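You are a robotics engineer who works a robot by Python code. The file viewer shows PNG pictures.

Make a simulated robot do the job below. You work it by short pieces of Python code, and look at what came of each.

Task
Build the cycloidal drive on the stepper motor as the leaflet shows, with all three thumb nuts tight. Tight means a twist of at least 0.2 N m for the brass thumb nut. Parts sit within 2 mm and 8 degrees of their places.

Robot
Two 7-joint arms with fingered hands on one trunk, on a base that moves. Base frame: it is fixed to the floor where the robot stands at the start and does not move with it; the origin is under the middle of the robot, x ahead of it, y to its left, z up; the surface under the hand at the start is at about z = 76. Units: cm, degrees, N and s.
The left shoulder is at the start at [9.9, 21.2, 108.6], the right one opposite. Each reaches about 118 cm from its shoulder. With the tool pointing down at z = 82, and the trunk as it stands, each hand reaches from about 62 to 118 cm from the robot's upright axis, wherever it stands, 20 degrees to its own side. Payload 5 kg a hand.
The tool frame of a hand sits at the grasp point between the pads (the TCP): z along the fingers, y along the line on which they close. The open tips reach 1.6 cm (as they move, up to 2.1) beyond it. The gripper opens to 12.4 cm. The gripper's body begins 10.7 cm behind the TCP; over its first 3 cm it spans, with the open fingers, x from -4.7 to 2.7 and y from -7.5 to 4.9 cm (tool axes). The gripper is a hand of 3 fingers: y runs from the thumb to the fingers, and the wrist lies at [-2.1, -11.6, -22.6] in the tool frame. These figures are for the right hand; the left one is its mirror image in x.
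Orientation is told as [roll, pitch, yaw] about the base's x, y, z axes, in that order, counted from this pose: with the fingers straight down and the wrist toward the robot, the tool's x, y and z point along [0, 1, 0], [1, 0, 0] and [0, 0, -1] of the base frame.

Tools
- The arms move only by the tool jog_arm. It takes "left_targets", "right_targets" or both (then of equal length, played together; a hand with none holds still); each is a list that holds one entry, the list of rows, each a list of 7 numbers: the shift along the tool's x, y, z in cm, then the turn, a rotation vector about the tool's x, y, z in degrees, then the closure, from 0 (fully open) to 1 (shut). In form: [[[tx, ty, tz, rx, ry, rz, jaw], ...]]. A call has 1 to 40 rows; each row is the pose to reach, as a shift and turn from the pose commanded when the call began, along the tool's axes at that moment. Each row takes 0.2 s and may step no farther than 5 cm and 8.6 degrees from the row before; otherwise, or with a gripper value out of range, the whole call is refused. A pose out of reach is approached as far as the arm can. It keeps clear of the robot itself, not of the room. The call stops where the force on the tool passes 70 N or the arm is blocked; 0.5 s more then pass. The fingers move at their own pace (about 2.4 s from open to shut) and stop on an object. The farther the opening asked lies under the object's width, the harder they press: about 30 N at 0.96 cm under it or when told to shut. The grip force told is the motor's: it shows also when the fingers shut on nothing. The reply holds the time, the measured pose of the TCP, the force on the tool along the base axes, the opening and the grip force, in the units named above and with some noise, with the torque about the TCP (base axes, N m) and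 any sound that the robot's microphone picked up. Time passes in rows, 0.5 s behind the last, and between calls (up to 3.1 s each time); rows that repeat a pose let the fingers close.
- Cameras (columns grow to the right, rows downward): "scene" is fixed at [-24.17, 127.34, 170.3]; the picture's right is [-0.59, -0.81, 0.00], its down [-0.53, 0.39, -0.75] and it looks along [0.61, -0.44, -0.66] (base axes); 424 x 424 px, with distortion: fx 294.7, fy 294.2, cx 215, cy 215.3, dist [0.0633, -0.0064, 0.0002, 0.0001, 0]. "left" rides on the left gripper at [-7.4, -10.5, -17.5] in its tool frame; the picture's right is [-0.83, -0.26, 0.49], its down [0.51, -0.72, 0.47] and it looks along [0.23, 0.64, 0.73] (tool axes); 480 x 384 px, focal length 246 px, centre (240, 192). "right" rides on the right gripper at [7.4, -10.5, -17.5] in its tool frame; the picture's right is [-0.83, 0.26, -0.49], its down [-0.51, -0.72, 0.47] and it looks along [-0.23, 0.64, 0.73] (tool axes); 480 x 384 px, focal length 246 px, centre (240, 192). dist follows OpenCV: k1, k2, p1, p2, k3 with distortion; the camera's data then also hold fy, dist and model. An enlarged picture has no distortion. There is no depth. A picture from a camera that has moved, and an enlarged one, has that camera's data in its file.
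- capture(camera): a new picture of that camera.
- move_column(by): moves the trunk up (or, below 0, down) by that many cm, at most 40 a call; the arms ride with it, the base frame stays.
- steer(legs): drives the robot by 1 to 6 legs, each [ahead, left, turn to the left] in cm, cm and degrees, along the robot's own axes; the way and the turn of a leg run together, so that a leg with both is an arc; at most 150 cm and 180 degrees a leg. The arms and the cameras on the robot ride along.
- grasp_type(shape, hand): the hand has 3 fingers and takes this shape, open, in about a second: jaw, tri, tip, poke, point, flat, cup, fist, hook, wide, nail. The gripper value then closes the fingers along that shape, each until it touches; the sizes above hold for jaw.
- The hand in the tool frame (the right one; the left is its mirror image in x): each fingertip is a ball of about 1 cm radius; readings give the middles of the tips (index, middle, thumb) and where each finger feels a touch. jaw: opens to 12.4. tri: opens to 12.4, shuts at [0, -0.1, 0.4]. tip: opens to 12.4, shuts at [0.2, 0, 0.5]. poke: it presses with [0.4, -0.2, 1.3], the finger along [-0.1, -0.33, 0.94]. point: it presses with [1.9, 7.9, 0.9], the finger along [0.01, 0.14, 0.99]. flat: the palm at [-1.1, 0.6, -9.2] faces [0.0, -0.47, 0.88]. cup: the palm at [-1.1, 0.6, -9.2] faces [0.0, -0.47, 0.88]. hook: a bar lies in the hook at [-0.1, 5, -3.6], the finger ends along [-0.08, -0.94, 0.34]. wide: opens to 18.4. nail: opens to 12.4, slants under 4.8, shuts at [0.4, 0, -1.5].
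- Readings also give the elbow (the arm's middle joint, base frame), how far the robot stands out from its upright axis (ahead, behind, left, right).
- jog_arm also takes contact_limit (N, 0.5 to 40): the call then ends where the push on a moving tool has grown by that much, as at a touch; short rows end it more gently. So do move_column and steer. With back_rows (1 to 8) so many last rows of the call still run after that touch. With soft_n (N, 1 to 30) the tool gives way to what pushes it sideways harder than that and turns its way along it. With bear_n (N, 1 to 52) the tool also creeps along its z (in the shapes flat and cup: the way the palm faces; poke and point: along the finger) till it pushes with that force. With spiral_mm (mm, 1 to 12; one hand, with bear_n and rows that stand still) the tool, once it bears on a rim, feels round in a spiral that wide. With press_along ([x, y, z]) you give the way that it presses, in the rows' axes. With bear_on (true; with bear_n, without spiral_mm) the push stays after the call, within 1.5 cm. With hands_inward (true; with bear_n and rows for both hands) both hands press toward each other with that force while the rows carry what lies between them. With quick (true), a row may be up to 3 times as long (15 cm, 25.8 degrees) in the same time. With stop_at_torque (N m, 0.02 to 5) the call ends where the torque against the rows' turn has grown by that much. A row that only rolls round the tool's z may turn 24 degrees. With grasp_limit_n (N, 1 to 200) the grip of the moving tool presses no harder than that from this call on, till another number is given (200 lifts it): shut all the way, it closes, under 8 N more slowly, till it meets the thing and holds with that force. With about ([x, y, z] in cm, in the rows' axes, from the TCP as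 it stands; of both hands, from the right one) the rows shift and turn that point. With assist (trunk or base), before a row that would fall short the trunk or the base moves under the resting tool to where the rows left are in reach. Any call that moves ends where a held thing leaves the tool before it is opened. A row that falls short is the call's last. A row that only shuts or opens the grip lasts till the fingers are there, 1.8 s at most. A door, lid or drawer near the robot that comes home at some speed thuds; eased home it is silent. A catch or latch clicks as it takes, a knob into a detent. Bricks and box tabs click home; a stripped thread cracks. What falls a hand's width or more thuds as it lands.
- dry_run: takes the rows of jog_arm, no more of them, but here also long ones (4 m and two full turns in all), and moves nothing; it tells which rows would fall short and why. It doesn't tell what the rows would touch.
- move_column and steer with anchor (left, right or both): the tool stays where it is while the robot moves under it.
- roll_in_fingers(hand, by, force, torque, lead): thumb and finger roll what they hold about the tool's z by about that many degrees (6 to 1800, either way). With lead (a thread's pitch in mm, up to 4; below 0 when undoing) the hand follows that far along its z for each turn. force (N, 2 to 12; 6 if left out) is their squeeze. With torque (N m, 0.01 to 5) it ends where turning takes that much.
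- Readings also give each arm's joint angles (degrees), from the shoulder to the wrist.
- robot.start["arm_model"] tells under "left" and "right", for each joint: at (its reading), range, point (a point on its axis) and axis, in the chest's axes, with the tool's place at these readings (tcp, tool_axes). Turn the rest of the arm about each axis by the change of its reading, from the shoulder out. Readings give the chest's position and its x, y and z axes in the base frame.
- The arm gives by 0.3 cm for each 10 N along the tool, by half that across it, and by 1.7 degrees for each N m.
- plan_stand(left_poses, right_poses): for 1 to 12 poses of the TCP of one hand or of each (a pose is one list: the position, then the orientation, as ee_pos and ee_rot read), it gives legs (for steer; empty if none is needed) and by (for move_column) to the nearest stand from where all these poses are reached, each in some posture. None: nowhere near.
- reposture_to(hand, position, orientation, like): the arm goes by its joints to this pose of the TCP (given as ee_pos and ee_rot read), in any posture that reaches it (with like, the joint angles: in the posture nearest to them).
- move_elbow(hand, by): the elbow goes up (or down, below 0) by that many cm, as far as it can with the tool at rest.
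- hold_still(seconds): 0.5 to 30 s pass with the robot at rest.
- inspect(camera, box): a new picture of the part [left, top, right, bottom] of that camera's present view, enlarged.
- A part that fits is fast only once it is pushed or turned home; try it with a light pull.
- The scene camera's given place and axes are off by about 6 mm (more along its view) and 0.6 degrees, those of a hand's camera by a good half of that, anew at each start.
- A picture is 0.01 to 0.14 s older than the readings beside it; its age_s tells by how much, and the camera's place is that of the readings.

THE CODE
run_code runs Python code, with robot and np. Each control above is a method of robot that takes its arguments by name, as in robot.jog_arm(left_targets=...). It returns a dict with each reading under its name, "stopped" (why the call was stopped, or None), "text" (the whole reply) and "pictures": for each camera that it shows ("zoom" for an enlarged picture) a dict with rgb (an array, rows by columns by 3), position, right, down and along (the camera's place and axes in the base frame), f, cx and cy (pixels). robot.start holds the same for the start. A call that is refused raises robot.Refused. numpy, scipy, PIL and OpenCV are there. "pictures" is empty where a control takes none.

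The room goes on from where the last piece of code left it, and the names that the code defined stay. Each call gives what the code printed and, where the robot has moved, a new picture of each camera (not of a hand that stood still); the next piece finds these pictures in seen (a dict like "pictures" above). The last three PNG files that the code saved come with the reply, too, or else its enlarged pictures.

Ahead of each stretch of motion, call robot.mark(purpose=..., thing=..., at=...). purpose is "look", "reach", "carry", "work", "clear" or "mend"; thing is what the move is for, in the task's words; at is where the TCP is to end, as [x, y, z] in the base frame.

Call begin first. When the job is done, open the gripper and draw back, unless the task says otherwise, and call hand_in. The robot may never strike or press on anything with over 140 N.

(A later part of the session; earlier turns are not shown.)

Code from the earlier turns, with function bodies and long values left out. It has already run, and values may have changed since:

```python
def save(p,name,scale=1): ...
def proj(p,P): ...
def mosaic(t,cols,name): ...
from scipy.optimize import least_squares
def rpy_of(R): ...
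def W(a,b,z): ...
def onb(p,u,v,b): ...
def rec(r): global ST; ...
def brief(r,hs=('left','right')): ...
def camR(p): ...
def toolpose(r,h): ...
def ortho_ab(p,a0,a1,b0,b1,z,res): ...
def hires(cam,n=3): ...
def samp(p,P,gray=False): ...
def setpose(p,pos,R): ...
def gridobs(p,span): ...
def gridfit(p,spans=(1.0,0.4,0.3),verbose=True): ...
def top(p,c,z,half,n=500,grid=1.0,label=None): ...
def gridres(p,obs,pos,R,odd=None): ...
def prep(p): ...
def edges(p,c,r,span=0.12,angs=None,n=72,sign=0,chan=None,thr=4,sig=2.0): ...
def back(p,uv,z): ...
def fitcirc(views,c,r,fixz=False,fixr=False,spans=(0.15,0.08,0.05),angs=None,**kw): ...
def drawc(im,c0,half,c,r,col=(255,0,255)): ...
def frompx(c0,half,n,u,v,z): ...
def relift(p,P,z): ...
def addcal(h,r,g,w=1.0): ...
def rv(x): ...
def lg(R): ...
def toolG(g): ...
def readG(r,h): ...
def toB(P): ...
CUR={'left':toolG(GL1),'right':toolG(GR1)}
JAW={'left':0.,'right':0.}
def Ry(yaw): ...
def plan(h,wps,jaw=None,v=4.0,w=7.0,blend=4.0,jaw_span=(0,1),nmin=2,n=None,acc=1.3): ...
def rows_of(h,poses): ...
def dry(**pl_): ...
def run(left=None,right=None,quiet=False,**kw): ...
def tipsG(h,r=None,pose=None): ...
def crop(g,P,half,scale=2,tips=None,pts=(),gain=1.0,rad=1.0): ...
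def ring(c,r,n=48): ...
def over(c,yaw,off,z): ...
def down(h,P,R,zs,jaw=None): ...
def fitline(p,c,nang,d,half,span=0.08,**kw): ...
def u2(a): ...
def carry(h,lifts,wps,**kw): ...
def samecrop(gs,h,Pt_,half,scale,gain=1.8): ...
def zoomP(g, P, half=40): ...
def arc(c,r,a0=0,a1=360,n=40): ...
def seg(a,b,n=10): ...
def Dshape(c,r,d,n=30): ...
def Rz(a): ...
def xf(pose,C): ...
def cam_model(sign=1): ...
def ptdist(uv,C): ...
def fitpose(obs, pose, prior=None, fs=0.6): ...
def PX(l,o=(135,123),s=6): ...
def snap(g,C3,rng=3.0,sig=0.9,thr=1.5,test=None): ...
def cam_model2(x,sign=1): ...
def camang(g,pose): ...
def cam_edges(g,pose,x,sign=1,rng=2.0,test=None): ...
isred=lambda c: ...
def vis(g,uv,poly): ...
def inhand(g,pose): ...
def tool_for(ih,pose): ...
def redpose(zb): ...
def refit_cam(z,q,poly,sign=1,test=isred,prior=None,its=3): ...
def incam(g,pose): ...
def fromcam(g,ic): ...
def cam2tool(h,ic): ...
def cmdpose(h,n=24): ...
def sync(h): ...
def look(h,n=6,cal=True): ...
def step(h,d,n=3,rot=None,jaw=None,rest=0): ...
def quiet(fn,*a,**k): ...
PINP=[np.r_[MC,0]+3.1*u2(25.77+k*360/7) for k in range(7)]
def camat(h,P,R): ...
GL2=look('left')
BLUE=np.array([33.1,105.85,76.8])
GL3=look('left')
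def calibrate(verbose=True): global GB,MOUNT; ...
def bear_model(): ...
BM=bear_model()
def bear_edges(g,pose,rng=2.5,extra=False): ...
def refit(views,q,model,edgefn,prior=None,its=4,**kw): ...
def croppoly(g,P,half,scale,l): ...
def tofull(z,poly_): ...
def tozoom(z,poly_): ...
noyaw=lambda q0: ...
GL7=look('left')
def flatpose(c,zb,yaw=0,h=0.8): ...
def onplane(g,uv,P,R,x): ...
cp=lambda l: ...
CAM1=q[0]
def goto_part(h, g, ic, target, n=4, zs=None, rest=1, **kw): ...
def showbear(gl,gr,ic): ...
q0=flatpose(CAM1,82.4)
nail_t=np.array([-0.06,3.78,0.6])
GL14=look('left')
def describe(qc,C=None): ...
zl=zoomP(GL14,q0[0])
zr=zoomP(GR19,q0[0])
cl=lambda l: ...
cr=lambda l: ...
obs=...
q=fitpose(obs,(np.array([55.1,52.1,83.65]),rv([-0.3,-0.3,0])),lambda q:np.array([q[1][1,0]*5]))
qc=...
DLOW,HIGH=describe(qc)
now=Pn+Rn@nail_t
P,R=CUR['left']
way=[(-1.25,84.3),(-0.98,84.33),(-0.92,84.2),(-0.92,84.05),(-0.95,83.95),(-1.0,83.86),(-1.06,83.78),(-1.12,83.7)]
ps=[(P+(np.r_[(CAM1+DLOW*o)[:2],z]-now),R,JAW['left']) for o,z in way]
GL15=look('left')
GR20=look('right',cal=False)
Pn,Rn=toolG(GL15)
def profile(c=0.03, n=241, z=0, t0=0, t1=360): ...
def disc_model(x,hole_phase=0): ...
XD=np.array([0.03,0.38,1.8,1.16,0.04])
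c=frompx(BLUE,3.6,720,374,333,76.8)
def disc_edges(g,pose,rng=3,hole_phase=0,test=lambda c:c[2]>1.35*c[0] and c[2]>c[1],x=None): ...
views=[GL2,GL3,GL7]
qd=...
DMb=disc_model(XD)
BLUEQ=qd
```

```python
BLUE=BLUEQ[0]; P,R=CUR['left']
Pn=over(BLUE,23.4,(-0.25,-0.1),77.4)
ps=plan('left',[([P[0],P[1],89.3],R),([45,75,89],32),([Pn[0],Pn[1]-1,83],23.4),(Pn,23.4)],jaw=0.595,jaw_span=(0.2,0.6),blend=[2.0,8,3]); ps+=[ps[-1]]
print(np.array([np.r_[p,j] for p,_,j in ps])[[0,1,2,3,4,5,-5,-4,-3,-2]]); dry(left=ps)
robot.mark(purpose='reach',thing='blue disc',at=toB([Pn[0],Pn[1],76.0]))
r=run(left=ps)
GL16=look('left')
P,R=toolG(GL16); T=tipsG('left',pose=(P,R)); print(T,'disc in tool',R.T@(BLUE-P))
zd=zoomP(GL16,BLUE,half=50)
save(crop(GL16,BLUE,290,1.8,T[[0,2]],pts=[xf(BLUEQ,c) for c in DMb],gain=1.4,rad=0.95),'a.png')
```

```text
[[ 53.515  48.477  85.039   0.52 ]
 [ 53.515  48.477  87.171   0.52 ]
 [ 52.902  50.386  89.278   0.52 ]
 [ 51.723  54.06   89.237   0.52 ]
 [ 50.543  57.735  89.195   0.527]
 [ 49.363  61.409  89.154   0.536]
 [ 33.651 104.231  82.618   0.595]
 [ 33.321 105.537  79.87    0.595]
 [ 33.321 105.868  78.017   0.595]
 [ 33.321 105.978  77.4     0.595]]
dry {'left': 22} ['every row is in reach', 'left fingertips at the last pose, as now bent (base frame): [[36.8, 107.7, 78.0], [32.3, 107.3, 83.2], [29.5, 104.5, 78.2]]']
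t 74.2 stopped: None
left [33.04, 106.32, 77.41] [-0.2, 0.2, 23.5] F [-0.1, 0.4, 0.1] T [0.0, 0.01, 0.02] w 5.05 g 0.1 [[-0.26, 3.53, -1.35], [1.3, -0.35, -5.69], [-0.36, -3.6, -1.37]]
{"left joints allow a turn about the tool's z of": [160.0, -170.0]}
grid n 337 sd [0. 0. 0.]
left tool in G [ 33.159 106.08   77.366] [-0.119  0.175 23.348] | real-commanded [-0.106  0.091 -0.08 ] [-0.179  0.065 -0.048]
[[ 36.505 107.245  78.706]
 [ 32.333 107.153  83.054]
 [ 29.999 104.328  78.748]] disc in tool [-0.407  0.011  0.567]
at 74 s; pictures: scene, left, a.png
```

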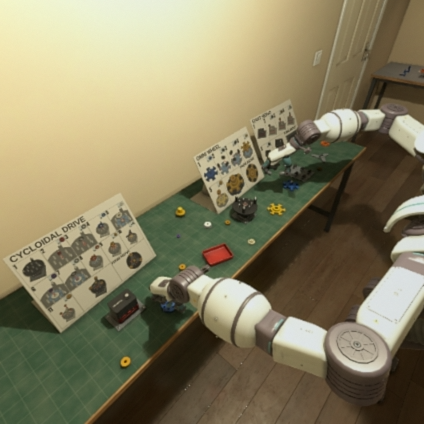

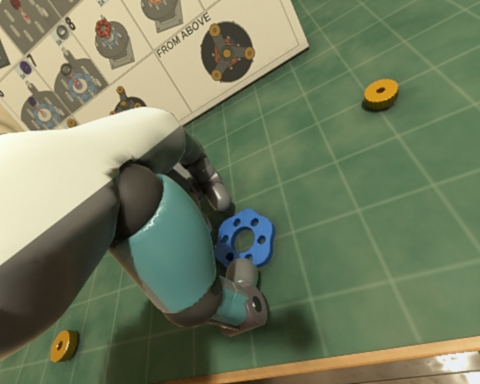

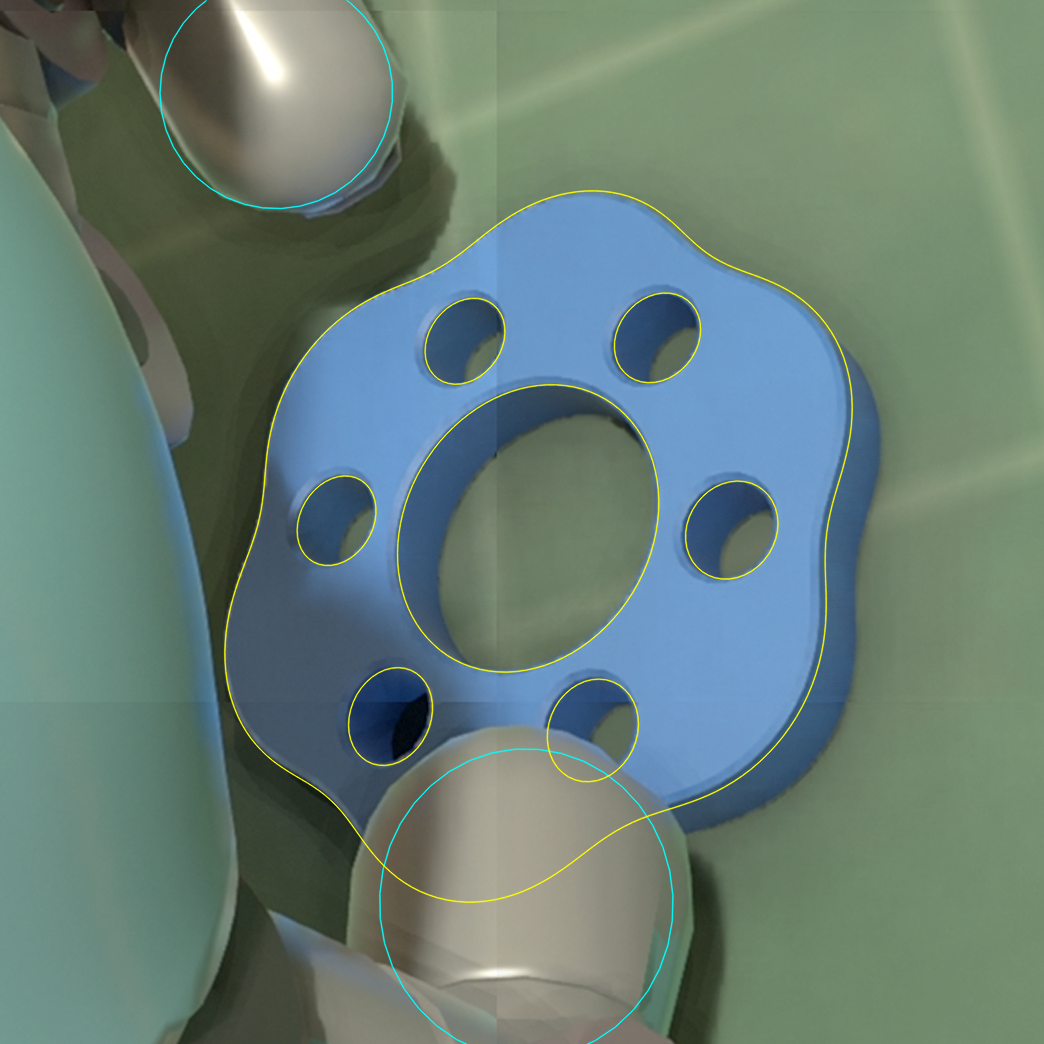

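```python
qd=BLUEQ; views=[GL2,GL7,GL16]
for rng_ in (2.5,2,2):
    E=[(g,k,uv) for g in views for k,uv in disc_edges(g,qd,rng_)]; yaw0=np.degrees(np.arctan2(qd[1][1,0],qd[1][0,0]))
    def f(y):
        q=(np.r_[y[4:6],y[7]],Rz(y[6])); DM=disc_model(np.r_[y[:4],0.04])
        return np.concatenate([ptdist(uv,proj(g,xf(q,DM[k]))) for g,k,uv in E])
    s=least_squares(f,np.r_[XD[:4],qd[0][:2],yaw0,76.8],loss='cauchy',f_scale=0.4); XD[:4]=s.x[:4]; qd=(np.r_[s.x[4:6],s.x[7]],Rz(s.x[6])); print(s.x,np.median(abs(s.fun)),len(s.fun))
DMb=disc_model(XD); BLUEQ=qd; BLUE=qd[0]; yawB=s.x[6]
def goto_tool(h,g,Pt,Rt,tz,jaws=None,**kw):
    Pn,Rn=toolG(g); d=np.array(Pt)-Pn; w=lg(Rt@Rn.T); P,R=CUR[h]; n=len(tz); ps=[]
    for k in range(n):
        tl=min(1,(k+1)/2); ps.append((P+d*[tl,tl,tz[k]],rv(w*tl)@R,JAW[h] if jaws is None else jaws[k]))
    print('shift',d,'turn',np.degrees(w)); return run(**{h:ps},**kw)
r=goto_tool('left',GL16,over(BLUE,yawB,(-0.2,-0.08),76.0),Ry(yawB),[0.1,0.35,0.65,0.88,1,1],contact_limit=3)
GL17=look('left'); P,R=toolG(GL17); print('disc in tool',R.T@(BLUE-P))
```

```text
[  0.027   0.384   1.803   1.17   33.338 105.739  23.248  76.783] 0.3067873010681541 520
[  0.029   0.382   1.801   1.168  33.34  105.743  23.248  76.781] 0.21947917565568226 520
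[  0.029   0.382   1.8     1.168  33.341 105.744  23.249  76.781] 0.20028572554586827 514
shift [ 0.177 -0.122 -1.366] turn [ 0.179 -0.114 -0.099]
t 75.6 stopped: None
left [33.25, 106.09, 76.23] [0.3, -0.3, 23.6] F [-0.2, 0.1, 0.3] T [-0.05, 0.0, 0.05] w 5.05 g 0.0 [[-0.26, 3.53, -1.35], [1.3, -0.35, -5.69], [-0.36, -3.6, -1.37]]
{"left joints allow a turn about the tool's z of": [160.0, -170.0]}
grid n 317 sd [0. 0. 0.]
left tool in G [ 33.45  105.876  76.181] [ 0.191 -0.308 23.359] | real-commanded [-0.     0.012  0.109] [ 0.138 -0.169  0.077]
disc in tool [-0.076 -0.149 -0.601]
at 76 s; pictures: scene, left, 2481_zoom.png, 2482_zoom.png, 2483_zoom.png
```

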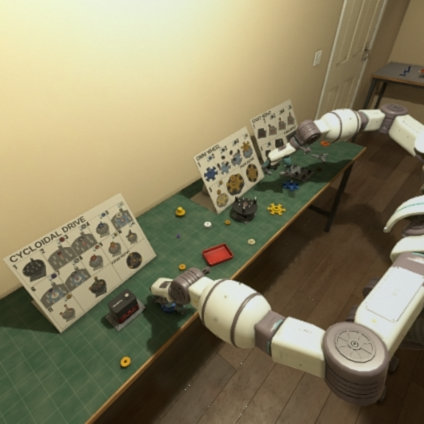

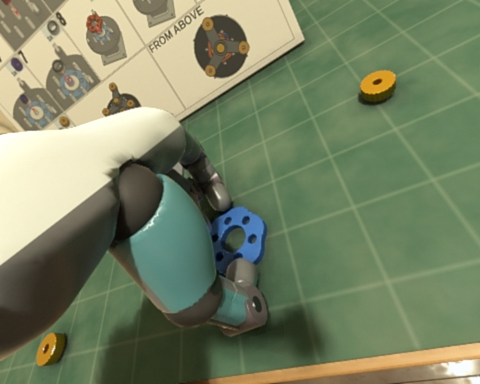

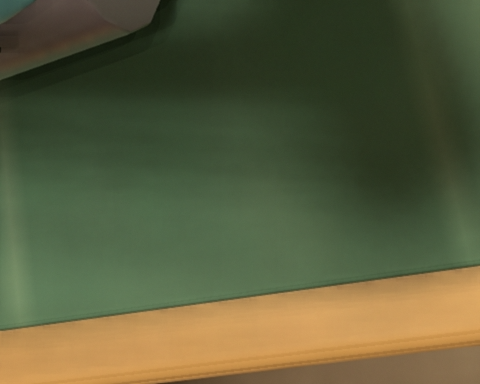

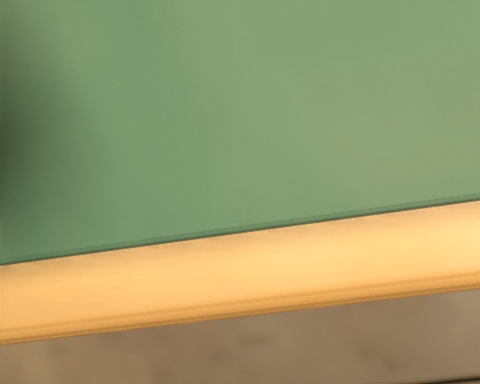

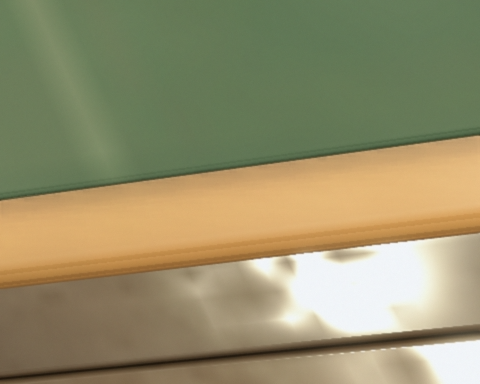

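```python
P,R=CUR['left']; Pn=P+R@np.array([0.11,-0.05,0.2])
r=run(left=[(Pn,R,0.595),(Pn,R,0.595),(Pn,R,1.0)],grasp_limit_n=6)
GL18=look('left')
def refit_disc(views,q,phase=0,test=None,prior=None,rngs=(6,3,2,2)):
    kw={} if test is None else dict(test=test); DM=disc_model(XD,phase)
    import io,contextlib
    for rng_ in rngs:
        obs=[(g,DM[k],uv) for g in views for k,uv in disc_edges(g,q,rng_,phase,**kw)]
        with contextlib.redirect_stdout(io.StringIO()) as b: q=fitpose(obs,q,prior,fs=rng_/5)
    print(sum(len(o[2]) for o in obs),b.getvalue().strip()); return q
qd=refit_disc([GL18],BLUEQ)
P,R=toolG(GL18); print('disc in tool',R.T@(qd[0]-P))
save(crop(GL18,BLUE,290,1.8,pts=[xf(qd,c) for c in DMb],gain=1.4),'a.png')
```

```text
t 77.2 stopped: None
left [33.31, 106.16, 75.93] [0.3, -0.3, 23.6] F [0.8, -0.6, 0.1] T [0.03, 0.01, 0.02] w 4.25 g 5.8 [[-0.36, 3.16, -1.46], [1.34, -0.38, -6.37], [-0.27, -3.42, -1.5]]
{'left_mean force': [-0.09, 0.08, 0.78], 'left_touch': [[0.24, 2.65, -0.65], None, [0.02, -2.57, -0.51]], 'right_mean force': [-0.05, 0.22, 0.01], "left joints allow a turn about the tool's z of": [160.0, -170.0]}
grid n 313 sd [0.    0.001 0.001]
left tool in G [ 33.372 105.929  75.99 ] [ 0.201 -0.291 23.375] | real-commanded [-0.022 -0.022  0.146] [ 0.067 -0.075  0.055]
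200 pose [ 33.398 105.78   76.788] rpy [ 0.5  0.  22.7] axis [ 0.004 -0.008  1.   ] sd px 0.39 +- [0.003 0.005 0.007] [0.1 0.1 0. ]
disc in tool [-0.145 -0.031 -0.798]
at 77 s; pictures: scene, left, a.png
```

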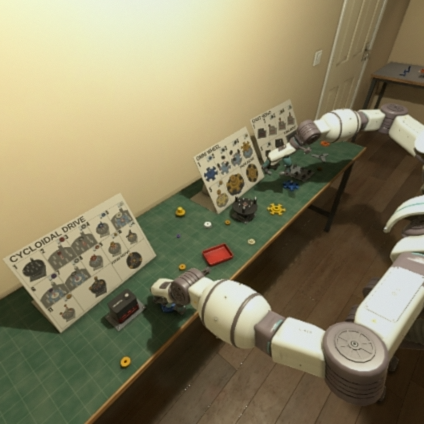

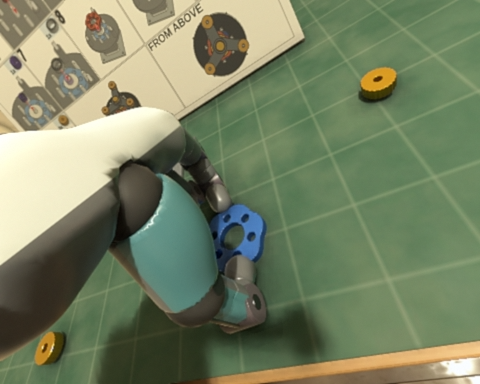

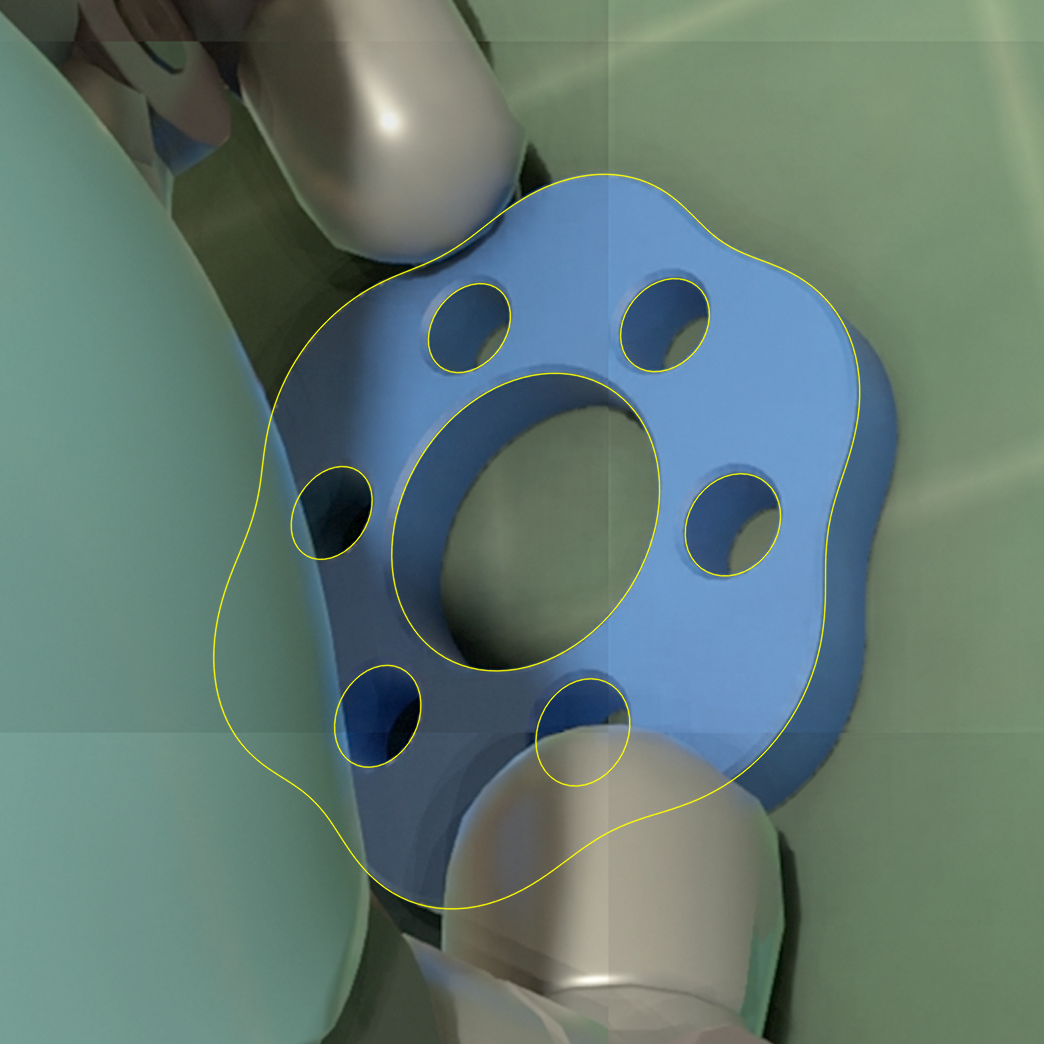

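```python
ICD=incam(GL18,qd); P,R=CUR['left']
robot.mark(purpose='carry',thing='blue disc',at=toB([*CAM1[:2],83.9]))
r=run(left=down('left',P,R,P[2]+np.array([0.4,1.0,1.6,2.0])))
GL19=look('left')
qd=refit_disc([GL19],fromcam(GL19,ICD)); print(incam(GL19,qd)[0],ICD[0])
save(crop(GL19,qd[0],290,1.8,pts=[xf(qd,c) for c in DMb],gain=1.4),'a.png')
```

```text
t 78.3 stopped: None
left [33.23, 106.19, 77.8] [0.3, -0.3, 23.6] F [-0.1, 0.5, -0.5] T [-0.02, 0.04, 0.01] w 4.23 g 6.6 [[-0.36, 3.16, -1.46], [1.3, -0.37, -7.04], [-0.36, -3.44, -1.62]]
{'left_touch': [[0.34, 2.61, -0.54], None, [0.21, -2.58, -0.47]], "left joints allow a turn about the tool's z of": [160.0, -170.0]}
grid n 358 sd [0. 0. 0.]
left tool in G [ 33.321 105.946  77.844] [ 0.249 -0.325 23.393] | real-commanded [-0.056 -0.055 -0.038] [ 0.129 -0.132  0.077]
197 pose [ 33.404 105.811  78.626] rpy [ 2.6  1.1 23. ] axis [ 0.035 -0.034  0.999] sd px 0.41 +- [0.004 0.005 0.008] [0.1 0.1 0. ]
[-0.663  3.524 19.994] [-0.664  3.564 19.947]
at 78 s; pictures: scene, left, a.png
```

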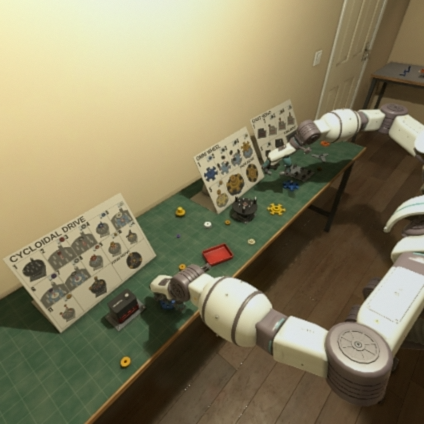

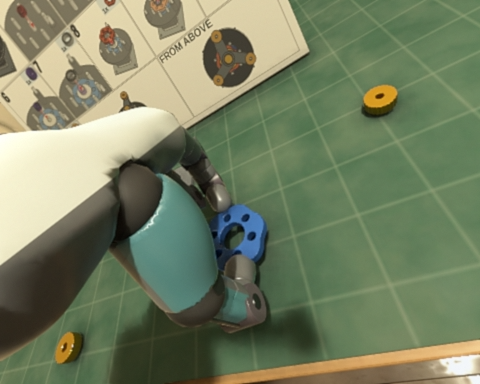

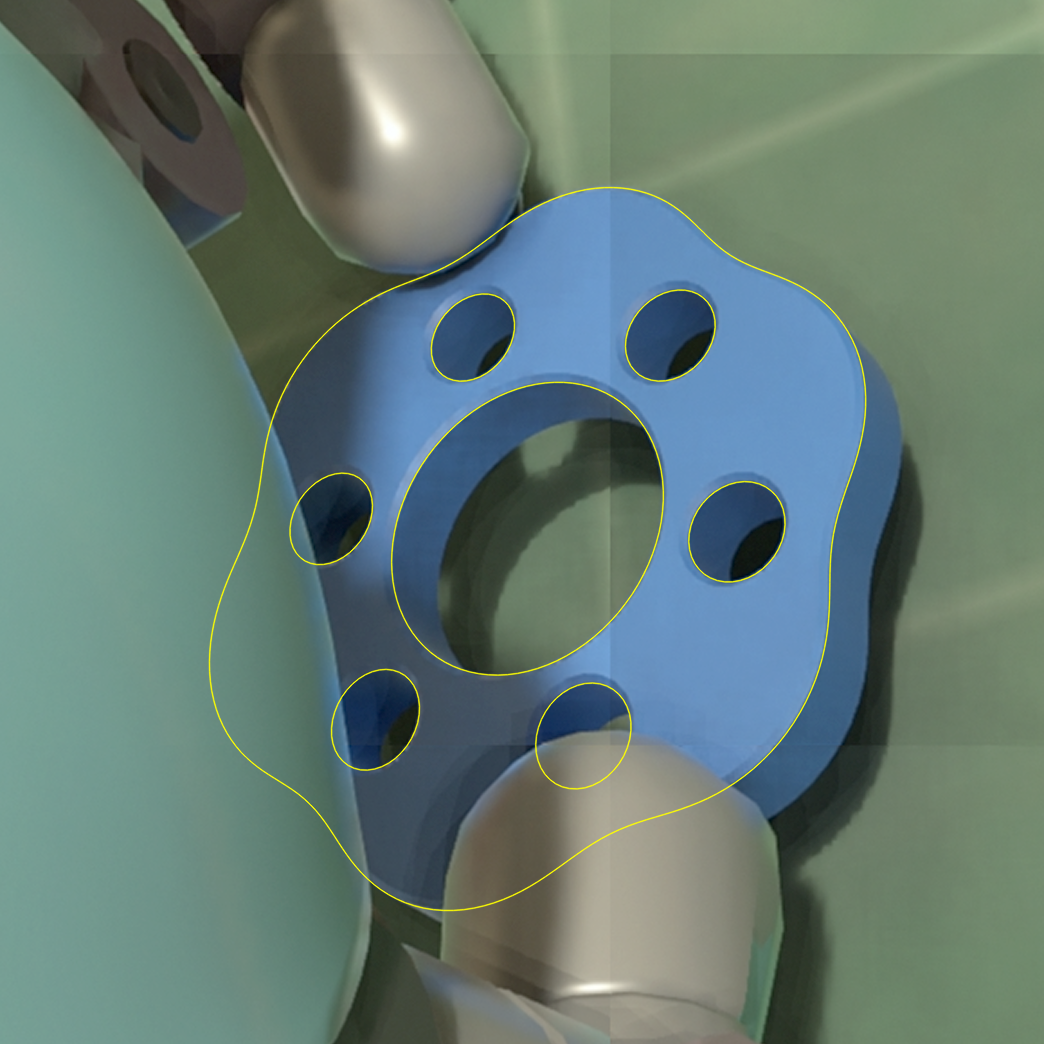

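```python
ICD=incam(GL19,qd)
GR21=look('right',cal=False); zr=zoomP(GR21,CAM1)
qb=refit([(zr,None),(GL15,None)],flatpose(CAM1,82.4),BM,bear_edges,lambda q:np.r_[lg(q[1])*200])
BEAR1=qb[0]
def gaps(c,yaw,bc):
    C=(profile(XD[0],n=1441)@Rz(yaw).T)[:,:2]+c
    return np.array([np.linalg.norm(C-p[:2],axis=1).min()-0.35 for p in PINP]),XD[3]-1.14-np.linalg.norm(c-bc[:2])
from scipy.optimize import minimize
def seat(bc,yaw0):
    s=minimize(lambda x:-min(gaps(x[:2],x[2],bc)[0].min(),gaps(x[:2],x[2],bc)[1]),np.r_[bc[:2],yaw0],method='Nelder-Mead',options=dict(initial_simplex=np.r_[bc[:2],yaw0]+np.vstack([np.zeros(3),np.diag([.02,.02,0.5])])))
    print('seat',s.x,gaps(s.x[:2],s.x[2],bc)); return s.x
SB=seat(BEAR1,42.7)
Pt,Rt=tool_for(cam2tool('left',ICD),flatpose(SB,85.2,SB[2])); print(Pt,rpy_of(Rt))
P,R=CUR['left']
ps=plan('left',[(P+[1.5,-4,8],26),([Pt[0]-1,Pt[1]+9,89.0],40),([Pt[0],Pt[1],88.6],Rt),(Pt,Rt)],blend=[5,3,1.8],v=3.8,acc=1.1); ps+=[ps[-1]]
print(np.array([p for p,_,_ in ps])[-9:]); dry(left=ps)
r=run(left=ps)
GL20=look('left'); GR22=look('right',cal=False)
qd=refit_disc([GL20],fromcam(GL20,ICD),rngs=(10,6,3,2,2)); print(incam(GL20,qd)[0],ICD[0])
mosaic([crop(g,qd[0],290,1.5,pts=[xf(qd,c) for c in DMb],gain=1.4) for g in (GL20,GR22)],2,'a.png')
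```

```text
grid n 536 sd [0. 0. 0.]
right tool in G [58.886 29.861 88.765] [ 0.172  0.184 45.009] | real-commanded [0.068 0.03  0.017] [ 0.001  0.078 -0.014]
285 pts pose [55.359 51.886 83.204] rpy [-0. -0.  0.] axis [-0.  0.  1.] sd px 0.19 +- [0.001 0.003 0.003] [0.  0.  0.1]
seat [55.361 51.876 43.52 ] (array([0.023, 0.017, 0.017, 0.023, 0.034, 0.043, 0.034]), np.float64(0.01698313373522778))
[55.271 51.957 85.211] [-2.333 -1.405 44.019]
[[50.956 67.971 88.467]
 [52.528 64.645 88.72 ]
 [53.934 61.246 88.911]
 [54.64  57.634 88.852]
 [55.047 53.972 88.69 ]
 [55.267 51.994 87.344]
 [55.271 51.957 85.745]
 [55.271 51.957 85.211]
 [55.271 51.957 85.211]]
dry {'left': 22} ['every row is in reach', 'left fingertips at the last pose, as now bent (base frame): [[57.7, 54.3, 86.8], [53.7, 53.0, 92.3], [52.9, 49.7, 86.8]]']
t 82.8 stopped: None
left [55.04, 52.32, 85.13] [-2.5, -1.5, 44.0] F [0.1, 0.7, -0.5] T [0.01, -0.01, 0.01] w 4.23 g 5.7 [[-0.36, 3.16, -1.46], [1.3, -0.37, -7.04], [-0.32, -3.24, -1.6]]
{'left_touch': [[0.27, 2.56, -0.42], None, [0.18, -2.61, -0.54]], "left joints allow a turn about the tool's z of": [250.0, -80.0]}
grid n 234 sd [0.001 0.001 0.001]
left tool in G [55.166 51.965 85.217] [-2.457 -1.517 43.929] | real-commanded [-0.068  0.042 -0.066] [ 0.061 -0.148 -0.099]
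grid n 411 sd [0.001 0.001 0.001]
right tool in G [58.894 29.873 88.758] [ 0.168  0.19  45.011] | real-commanded [0.073 0.039 0.012] [ 0.024  0.01  -0.017]
174 pose [55.271 51.87  85.972] rpy [ 2.2  0.2 43.5] axis [ 0.029 -0.026  0.999] sd px 0.40 +- [0.003 0.007 0.01 ] [0.1 0.1 0.1]
[-0.635  3.529 20.025] [-0.663  3.524 19.994]
at 83 s; pictures: scene, left, a.png
```

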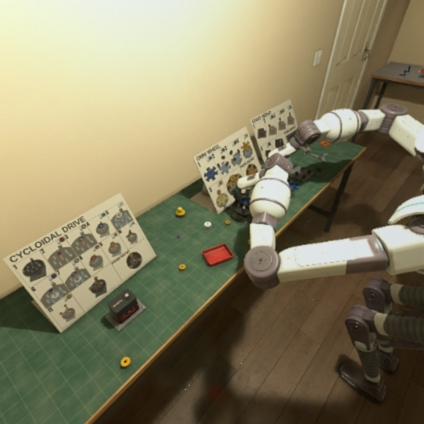

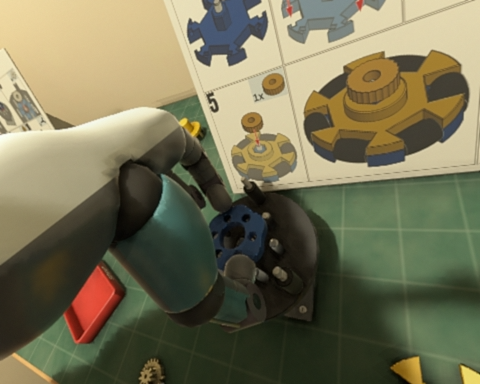

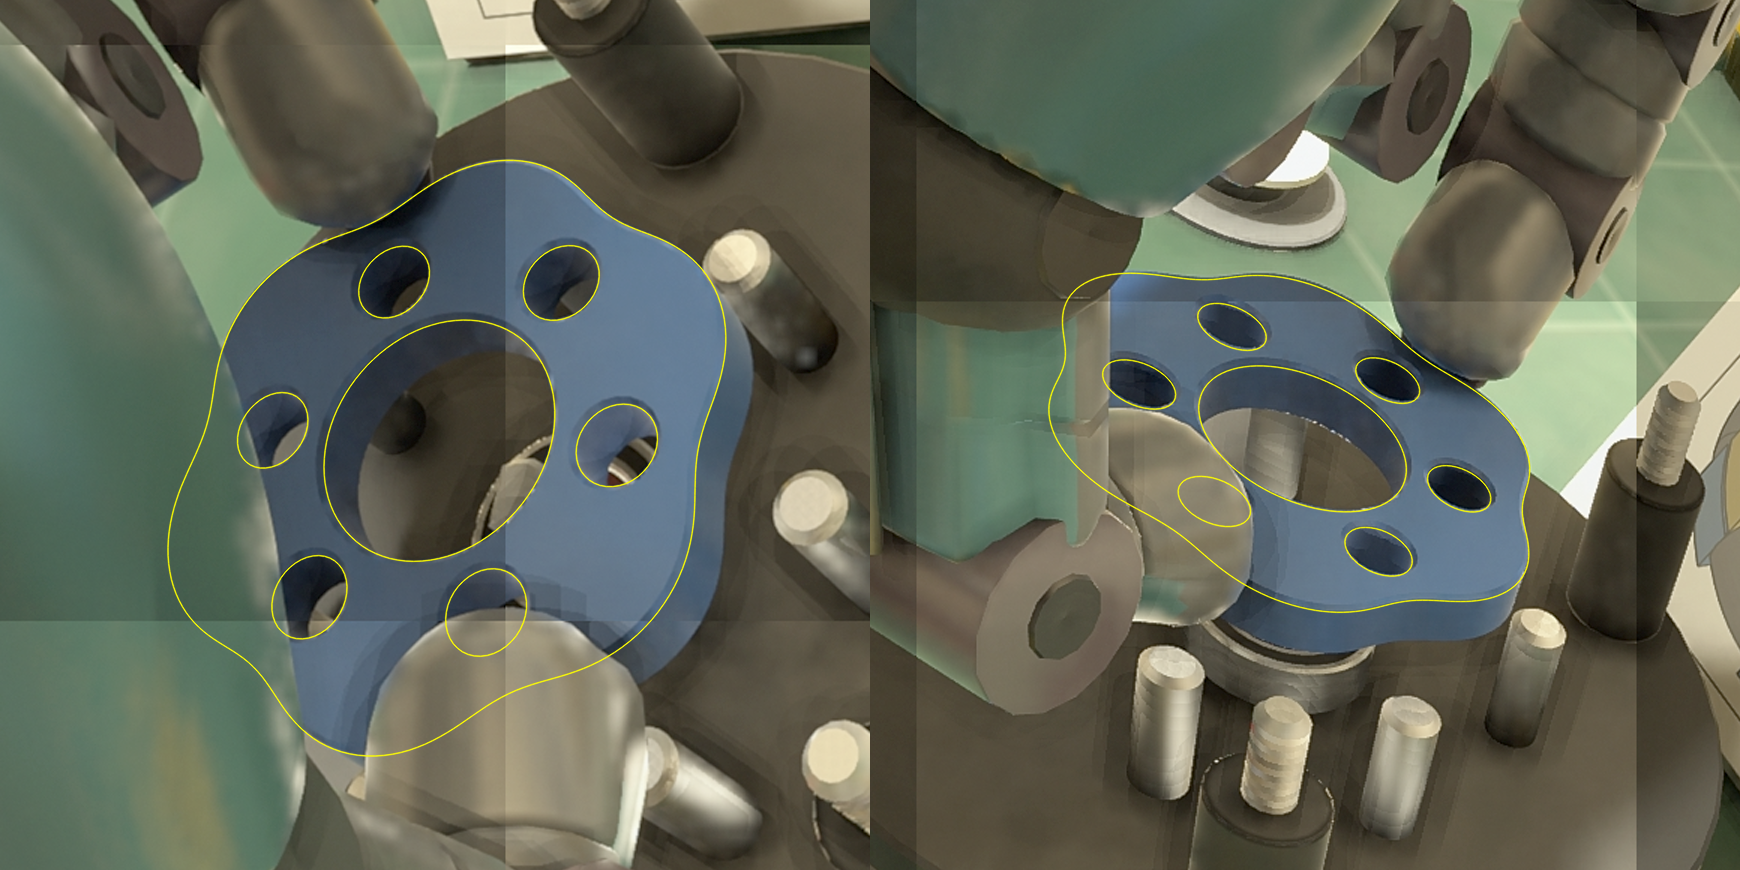

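```python
qd=refit_disc([GL20,GR22],qd,rngs=(3,2,2)); ICD=incam(GL20,qd)
SB=np.array([55.366,51.872,43.2])
def goto_abs(h,ic,target,zs,off=(0,0,0),**kw):
    Pt,Rt=tool_for(cam2tool(h,ic),target); P,R=CUR[h]; d=Pt-np.array(off)-P; w=lg(Rt@R.T); ps=[]
    for k,tz in enumerate(zs):
        tl=min(1,(k+1)/2); ps.append((P+d*[tl,tl,tz],rv(w*tl)@R,JAW[h]))
    print('shift',d,'turn',np.degrees(w)); return run(**{h:ps},**kw)
r=goto_abs('left',ICD,flatpose(SB,84.58,SB[2]),[0.15,0.4,0.65,0.85,1,1],off=(0,0,0.08),contact_limit=2.5)
GL21=look('left'); GR23=look('right',cal=False)
qd=refit_disc([GL21,GR23],fromcam(GL21,ICD),rngs=(4,3,2,2)); ICD=incam(GL21,qd); print('bottom',xf(qd,np.array([0,0,-0.79])),SB)
mosaic([crop(g,qd[0],290,1.5,pts=[xf(qd,c) for c in DMb],gain=1.4) for g in (GL21,GR23)],2,'a.png')
```

```text
370 pose [55.252 51.828 86.036] rpy [ 2.4  0.3 43.6] axis [ 0.032 -0.026  0.999] sd px 0.46 +- [0.002 0.003 0.004] [0. 0. 0.]
shift [ 0.073  0.065 -0.807] turn [-1.461 -1.961 -0.484]
t 84.2 stopped: None
left [55.31, 52.29, 84.44] [-4.6, -1.9, 43.5] F [0.7, 0.5, -0.5] T [-0.02, 0.01, 0.03] w 4.23 g 5.4 [[-0.36, 3.16, -1.46], [1.3, -0.37, -7.04], [-0.32, -3.24, -1.6]]
{'left_touch': [[0.32, 2.56, -0.54], None, [0.19, -2.61, -0.48]], "left joints allow a turn about the tool's z of": [250.0, -80.0]}
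grid n 227 sd [0.001 0.001 0.001]
left tool in G [55.329 52.023 84.513] [-4.571 -1.923 43.438] | real-commanded [0.031 0.027 0.042] [ 0.264  0.056 -0.163]
grid n 413 sd [0.001 0.001 0.001]
right tool in G [58.895 29.865 88.758] [ 0.172  0.187 45.006] | real-commanded [0.068 0.028 0.004] [-0.026  0.047 -0.029]
360 pose [55.407 51.933 85.3  ] rpy [ 0.3 -0.3 43. ] axis [-0.001 -0.008  1.   ] sd px 0.34 +- [0.001 0.002 0.003] [0. 0. 0.]
bottom [55.407 51.939 84.51 ] [55.366 51.872 43.2  ]
at 84 s; pictures: scene, left, a.png
```

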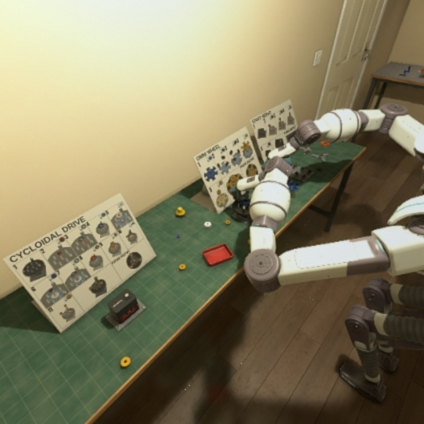

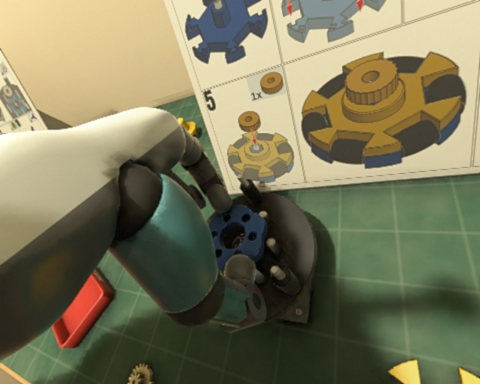

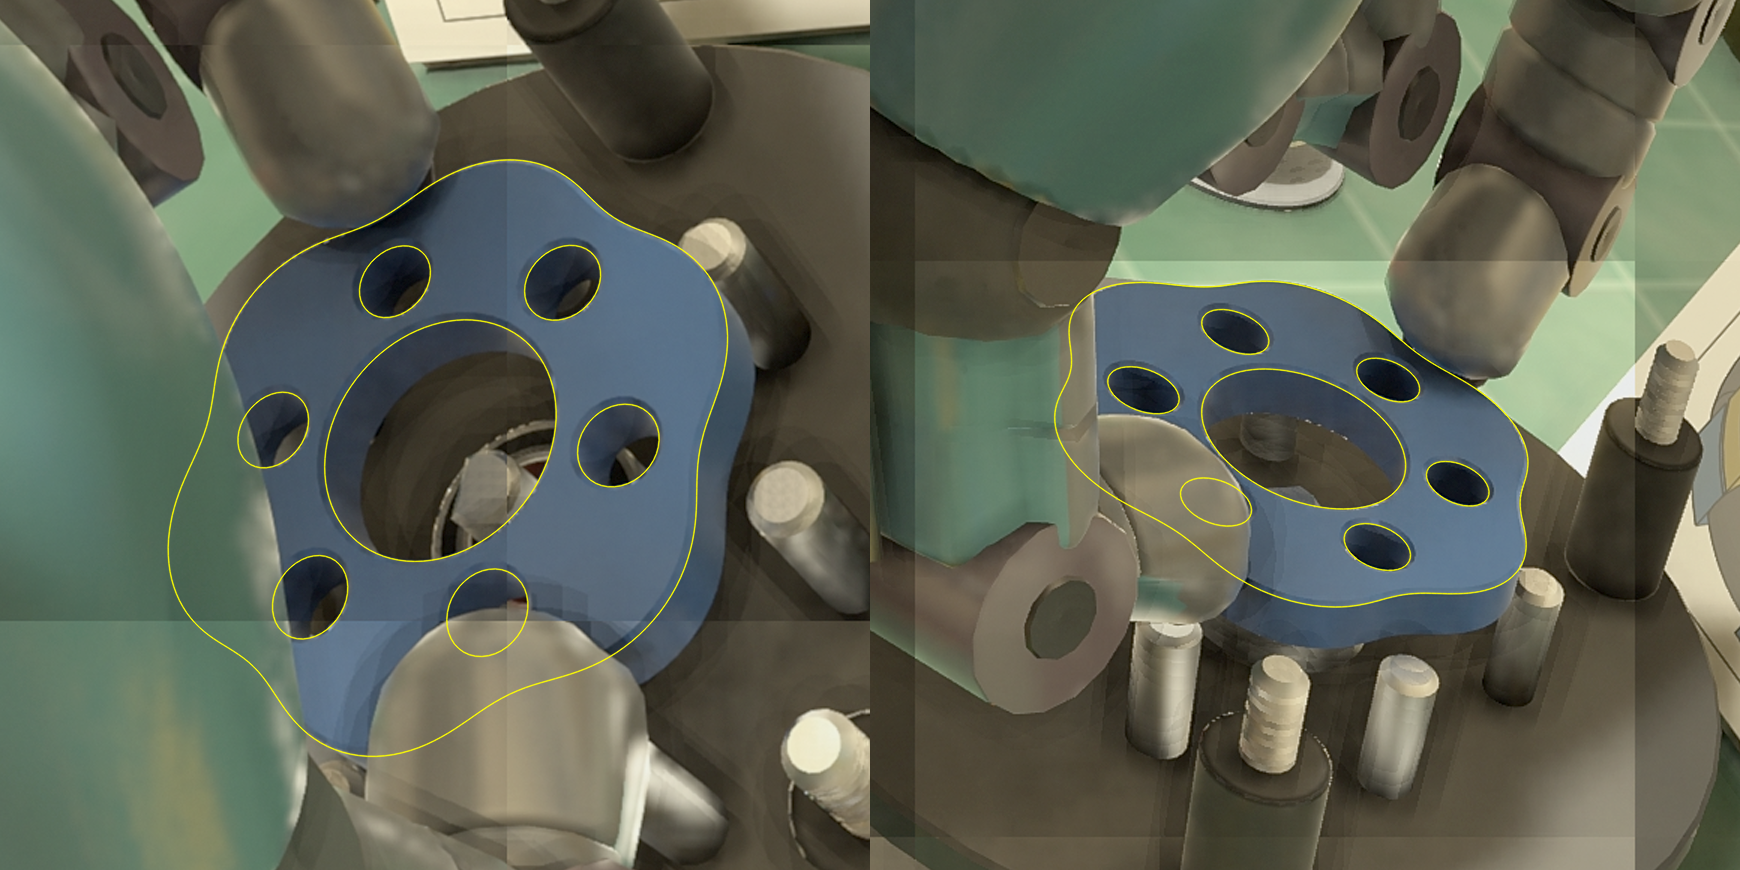

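```python
r=goto_part('left',GL21,ICD,flatpose(SB,83.85,SB[2],0.79),n=7,zs=[0.03,0.1,0.25,0.45,0.65,0.83,1],rest=0,contact_limit=3)
GL22=look('left'); GR24=look('right',cal=False)
qd=refit_disc([GL22,GR24],fromcam(GL22,ICD),rngs=(6,3,2,2)); ICD=incam(GL22,qd); print('bottom',xf(qd,np.array([0,0,-0.79])),SB)
mosaic([crop(g,qd[0],290,1.5,pts=[xf(qd,c) for c in DMb],gain=1.4) for g in (GL22,GR24)],2,'a.png')
```

```text
shift [-0.041 -0.067 -0.661] turn [-0.434  0.042  0.19 ]
t 85.9 stopped: None
left [55.33, 52.13, 83.87] [-5.2, -1.5, 44.0] F [0.3, 1.2, 1.5] T [-0.08, -0.02, -0.01] w 4.28 g 6.5 [[-0.36, 3.16, -1.46], [1.3, -0.37, -7.04], [-0.32, -3.24, -1.6]]
{'left_touch': [[0.18, 2.58, -0.58], None, [0.11, -2.72, -0.58]], "left joints allow a turn about the tool's z of": [250.0, -80.0]}
grid n 220 sd [0.001 0.001 0.001]
left tool in G [55.322 51.874 83.921] [-5.228 -1.493 43.95 ] | real-commanded [ 0.063 -0.043  0.109] [-0.079 -0.163  0.129]
grid n 415 sd [0.001 0.    0.001]
right tool in G [58.87  29.871 88.778] [ 0.163  0.176 45.016] | real-commanded [0.047 0.04  0.026] [ 0.049  0.051 -0.023]
187 pose [55.417 51.854 84.661] rpy [-4.1 -1.4 44.9] axis [-0.067  0.033  0.997] sd px 1.01 +- [0.007 0.016 0.019] [0.2 0.2 0.2]
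bottom [55.47  51.827 83.873] [55.366 51.872 43.2  ]
at 86 s; pictures: scene, left, a.png
```

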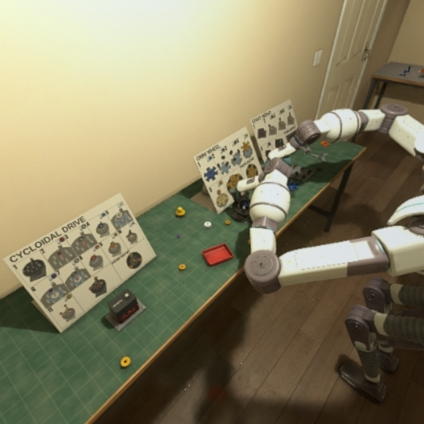

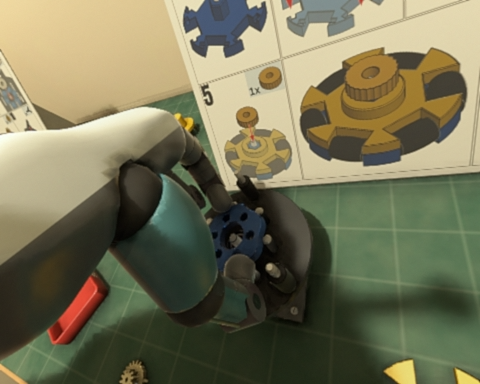

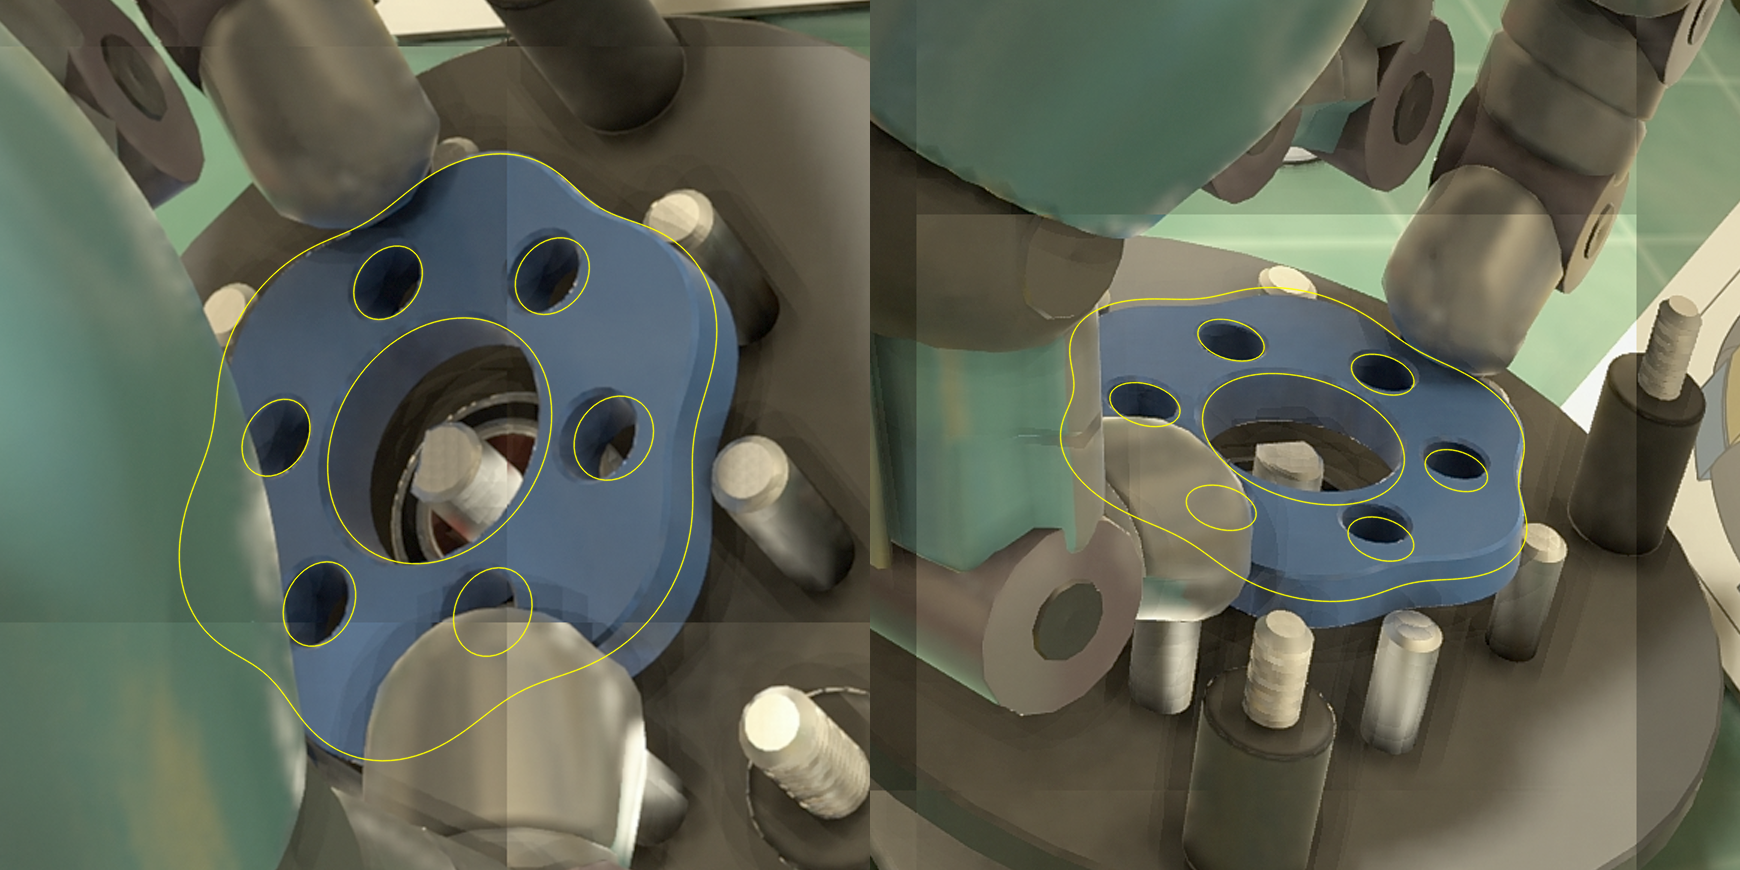

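```python
q=(qd[0]+[-0.05,0.05,0.05],rv(np.radians(-4.5)*u2(44))@qd[1])
qd=refit_disc([GL22,GR24],q,rngs=(8,5,3,2,2)); ICD=incam(GL22,qd); print('bottom',xf(qd,np.array([0,0,-0.79])),SB)
def pin_report(qd,phase=0):
    for k,p in enumerate(PINP):
        C=xf(qd,profile(XD[0],n=721,z=-0.75)); Ct=xf(qd,profile(XD[0],n=721,z=-0.04)); d=np.linalg.norm(C[:,:2]-p[:2],axis=1); i=d.argmin(); dt=np.linalg.norm(Ct[:,:2]-p[:2],axis=1)
        print('pin',round(25.77+k*360/7),'gap at lower edge %.3f z %.2f | upper edge %.3f z %.2f'%(d[i]-0.35,C[i,2],dt.min()-0.35,Ct[dt.argmin(),2]))
pin_report(qd)
mosaic([crop(g,qd[0],290,1.5,pts=[xf(qd,c) for c in DMb],gain=1.4) for g in (GL22,GR24)],2,'a.png')
```

```text
333 pose [55.367 51.861 84.764] rpy [-8.4  0.5 43.2] axis [-0.094  0.112  0.989] sd px 0.32 +- [0.001 0.002 0.003] [0. 0. 0.]
bottom [55.442 51.773 83.983] [55.366 51.872 43.2  ]
pin 26 gap at lower edge 0.039 z 84.11 | upper edge 0.031 z 84.82
pin 77 gap at lower edge 0.122 z 83.76 | upper edge 0.049 z 84.47
pin 129 gap at lower edge 0.170 z 83.61 | upper edge 0.067 z 84.31
pin 180 gap at lower edge 0.140 z 83.75 | upper edge 0.051 z 84.46
pin 231 gap at lower edge 0.040 z 84.08 | upper edge 0.028 z 84.80
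pin 283 gap at lower edge -0.050 z 84.35 | upper edge 0.044 z 85.06
pin 334 gap at lower edge -0.032 z 84.37 | upper edge 0.044 z 85.08
at 86 s; pictures: a.png
```

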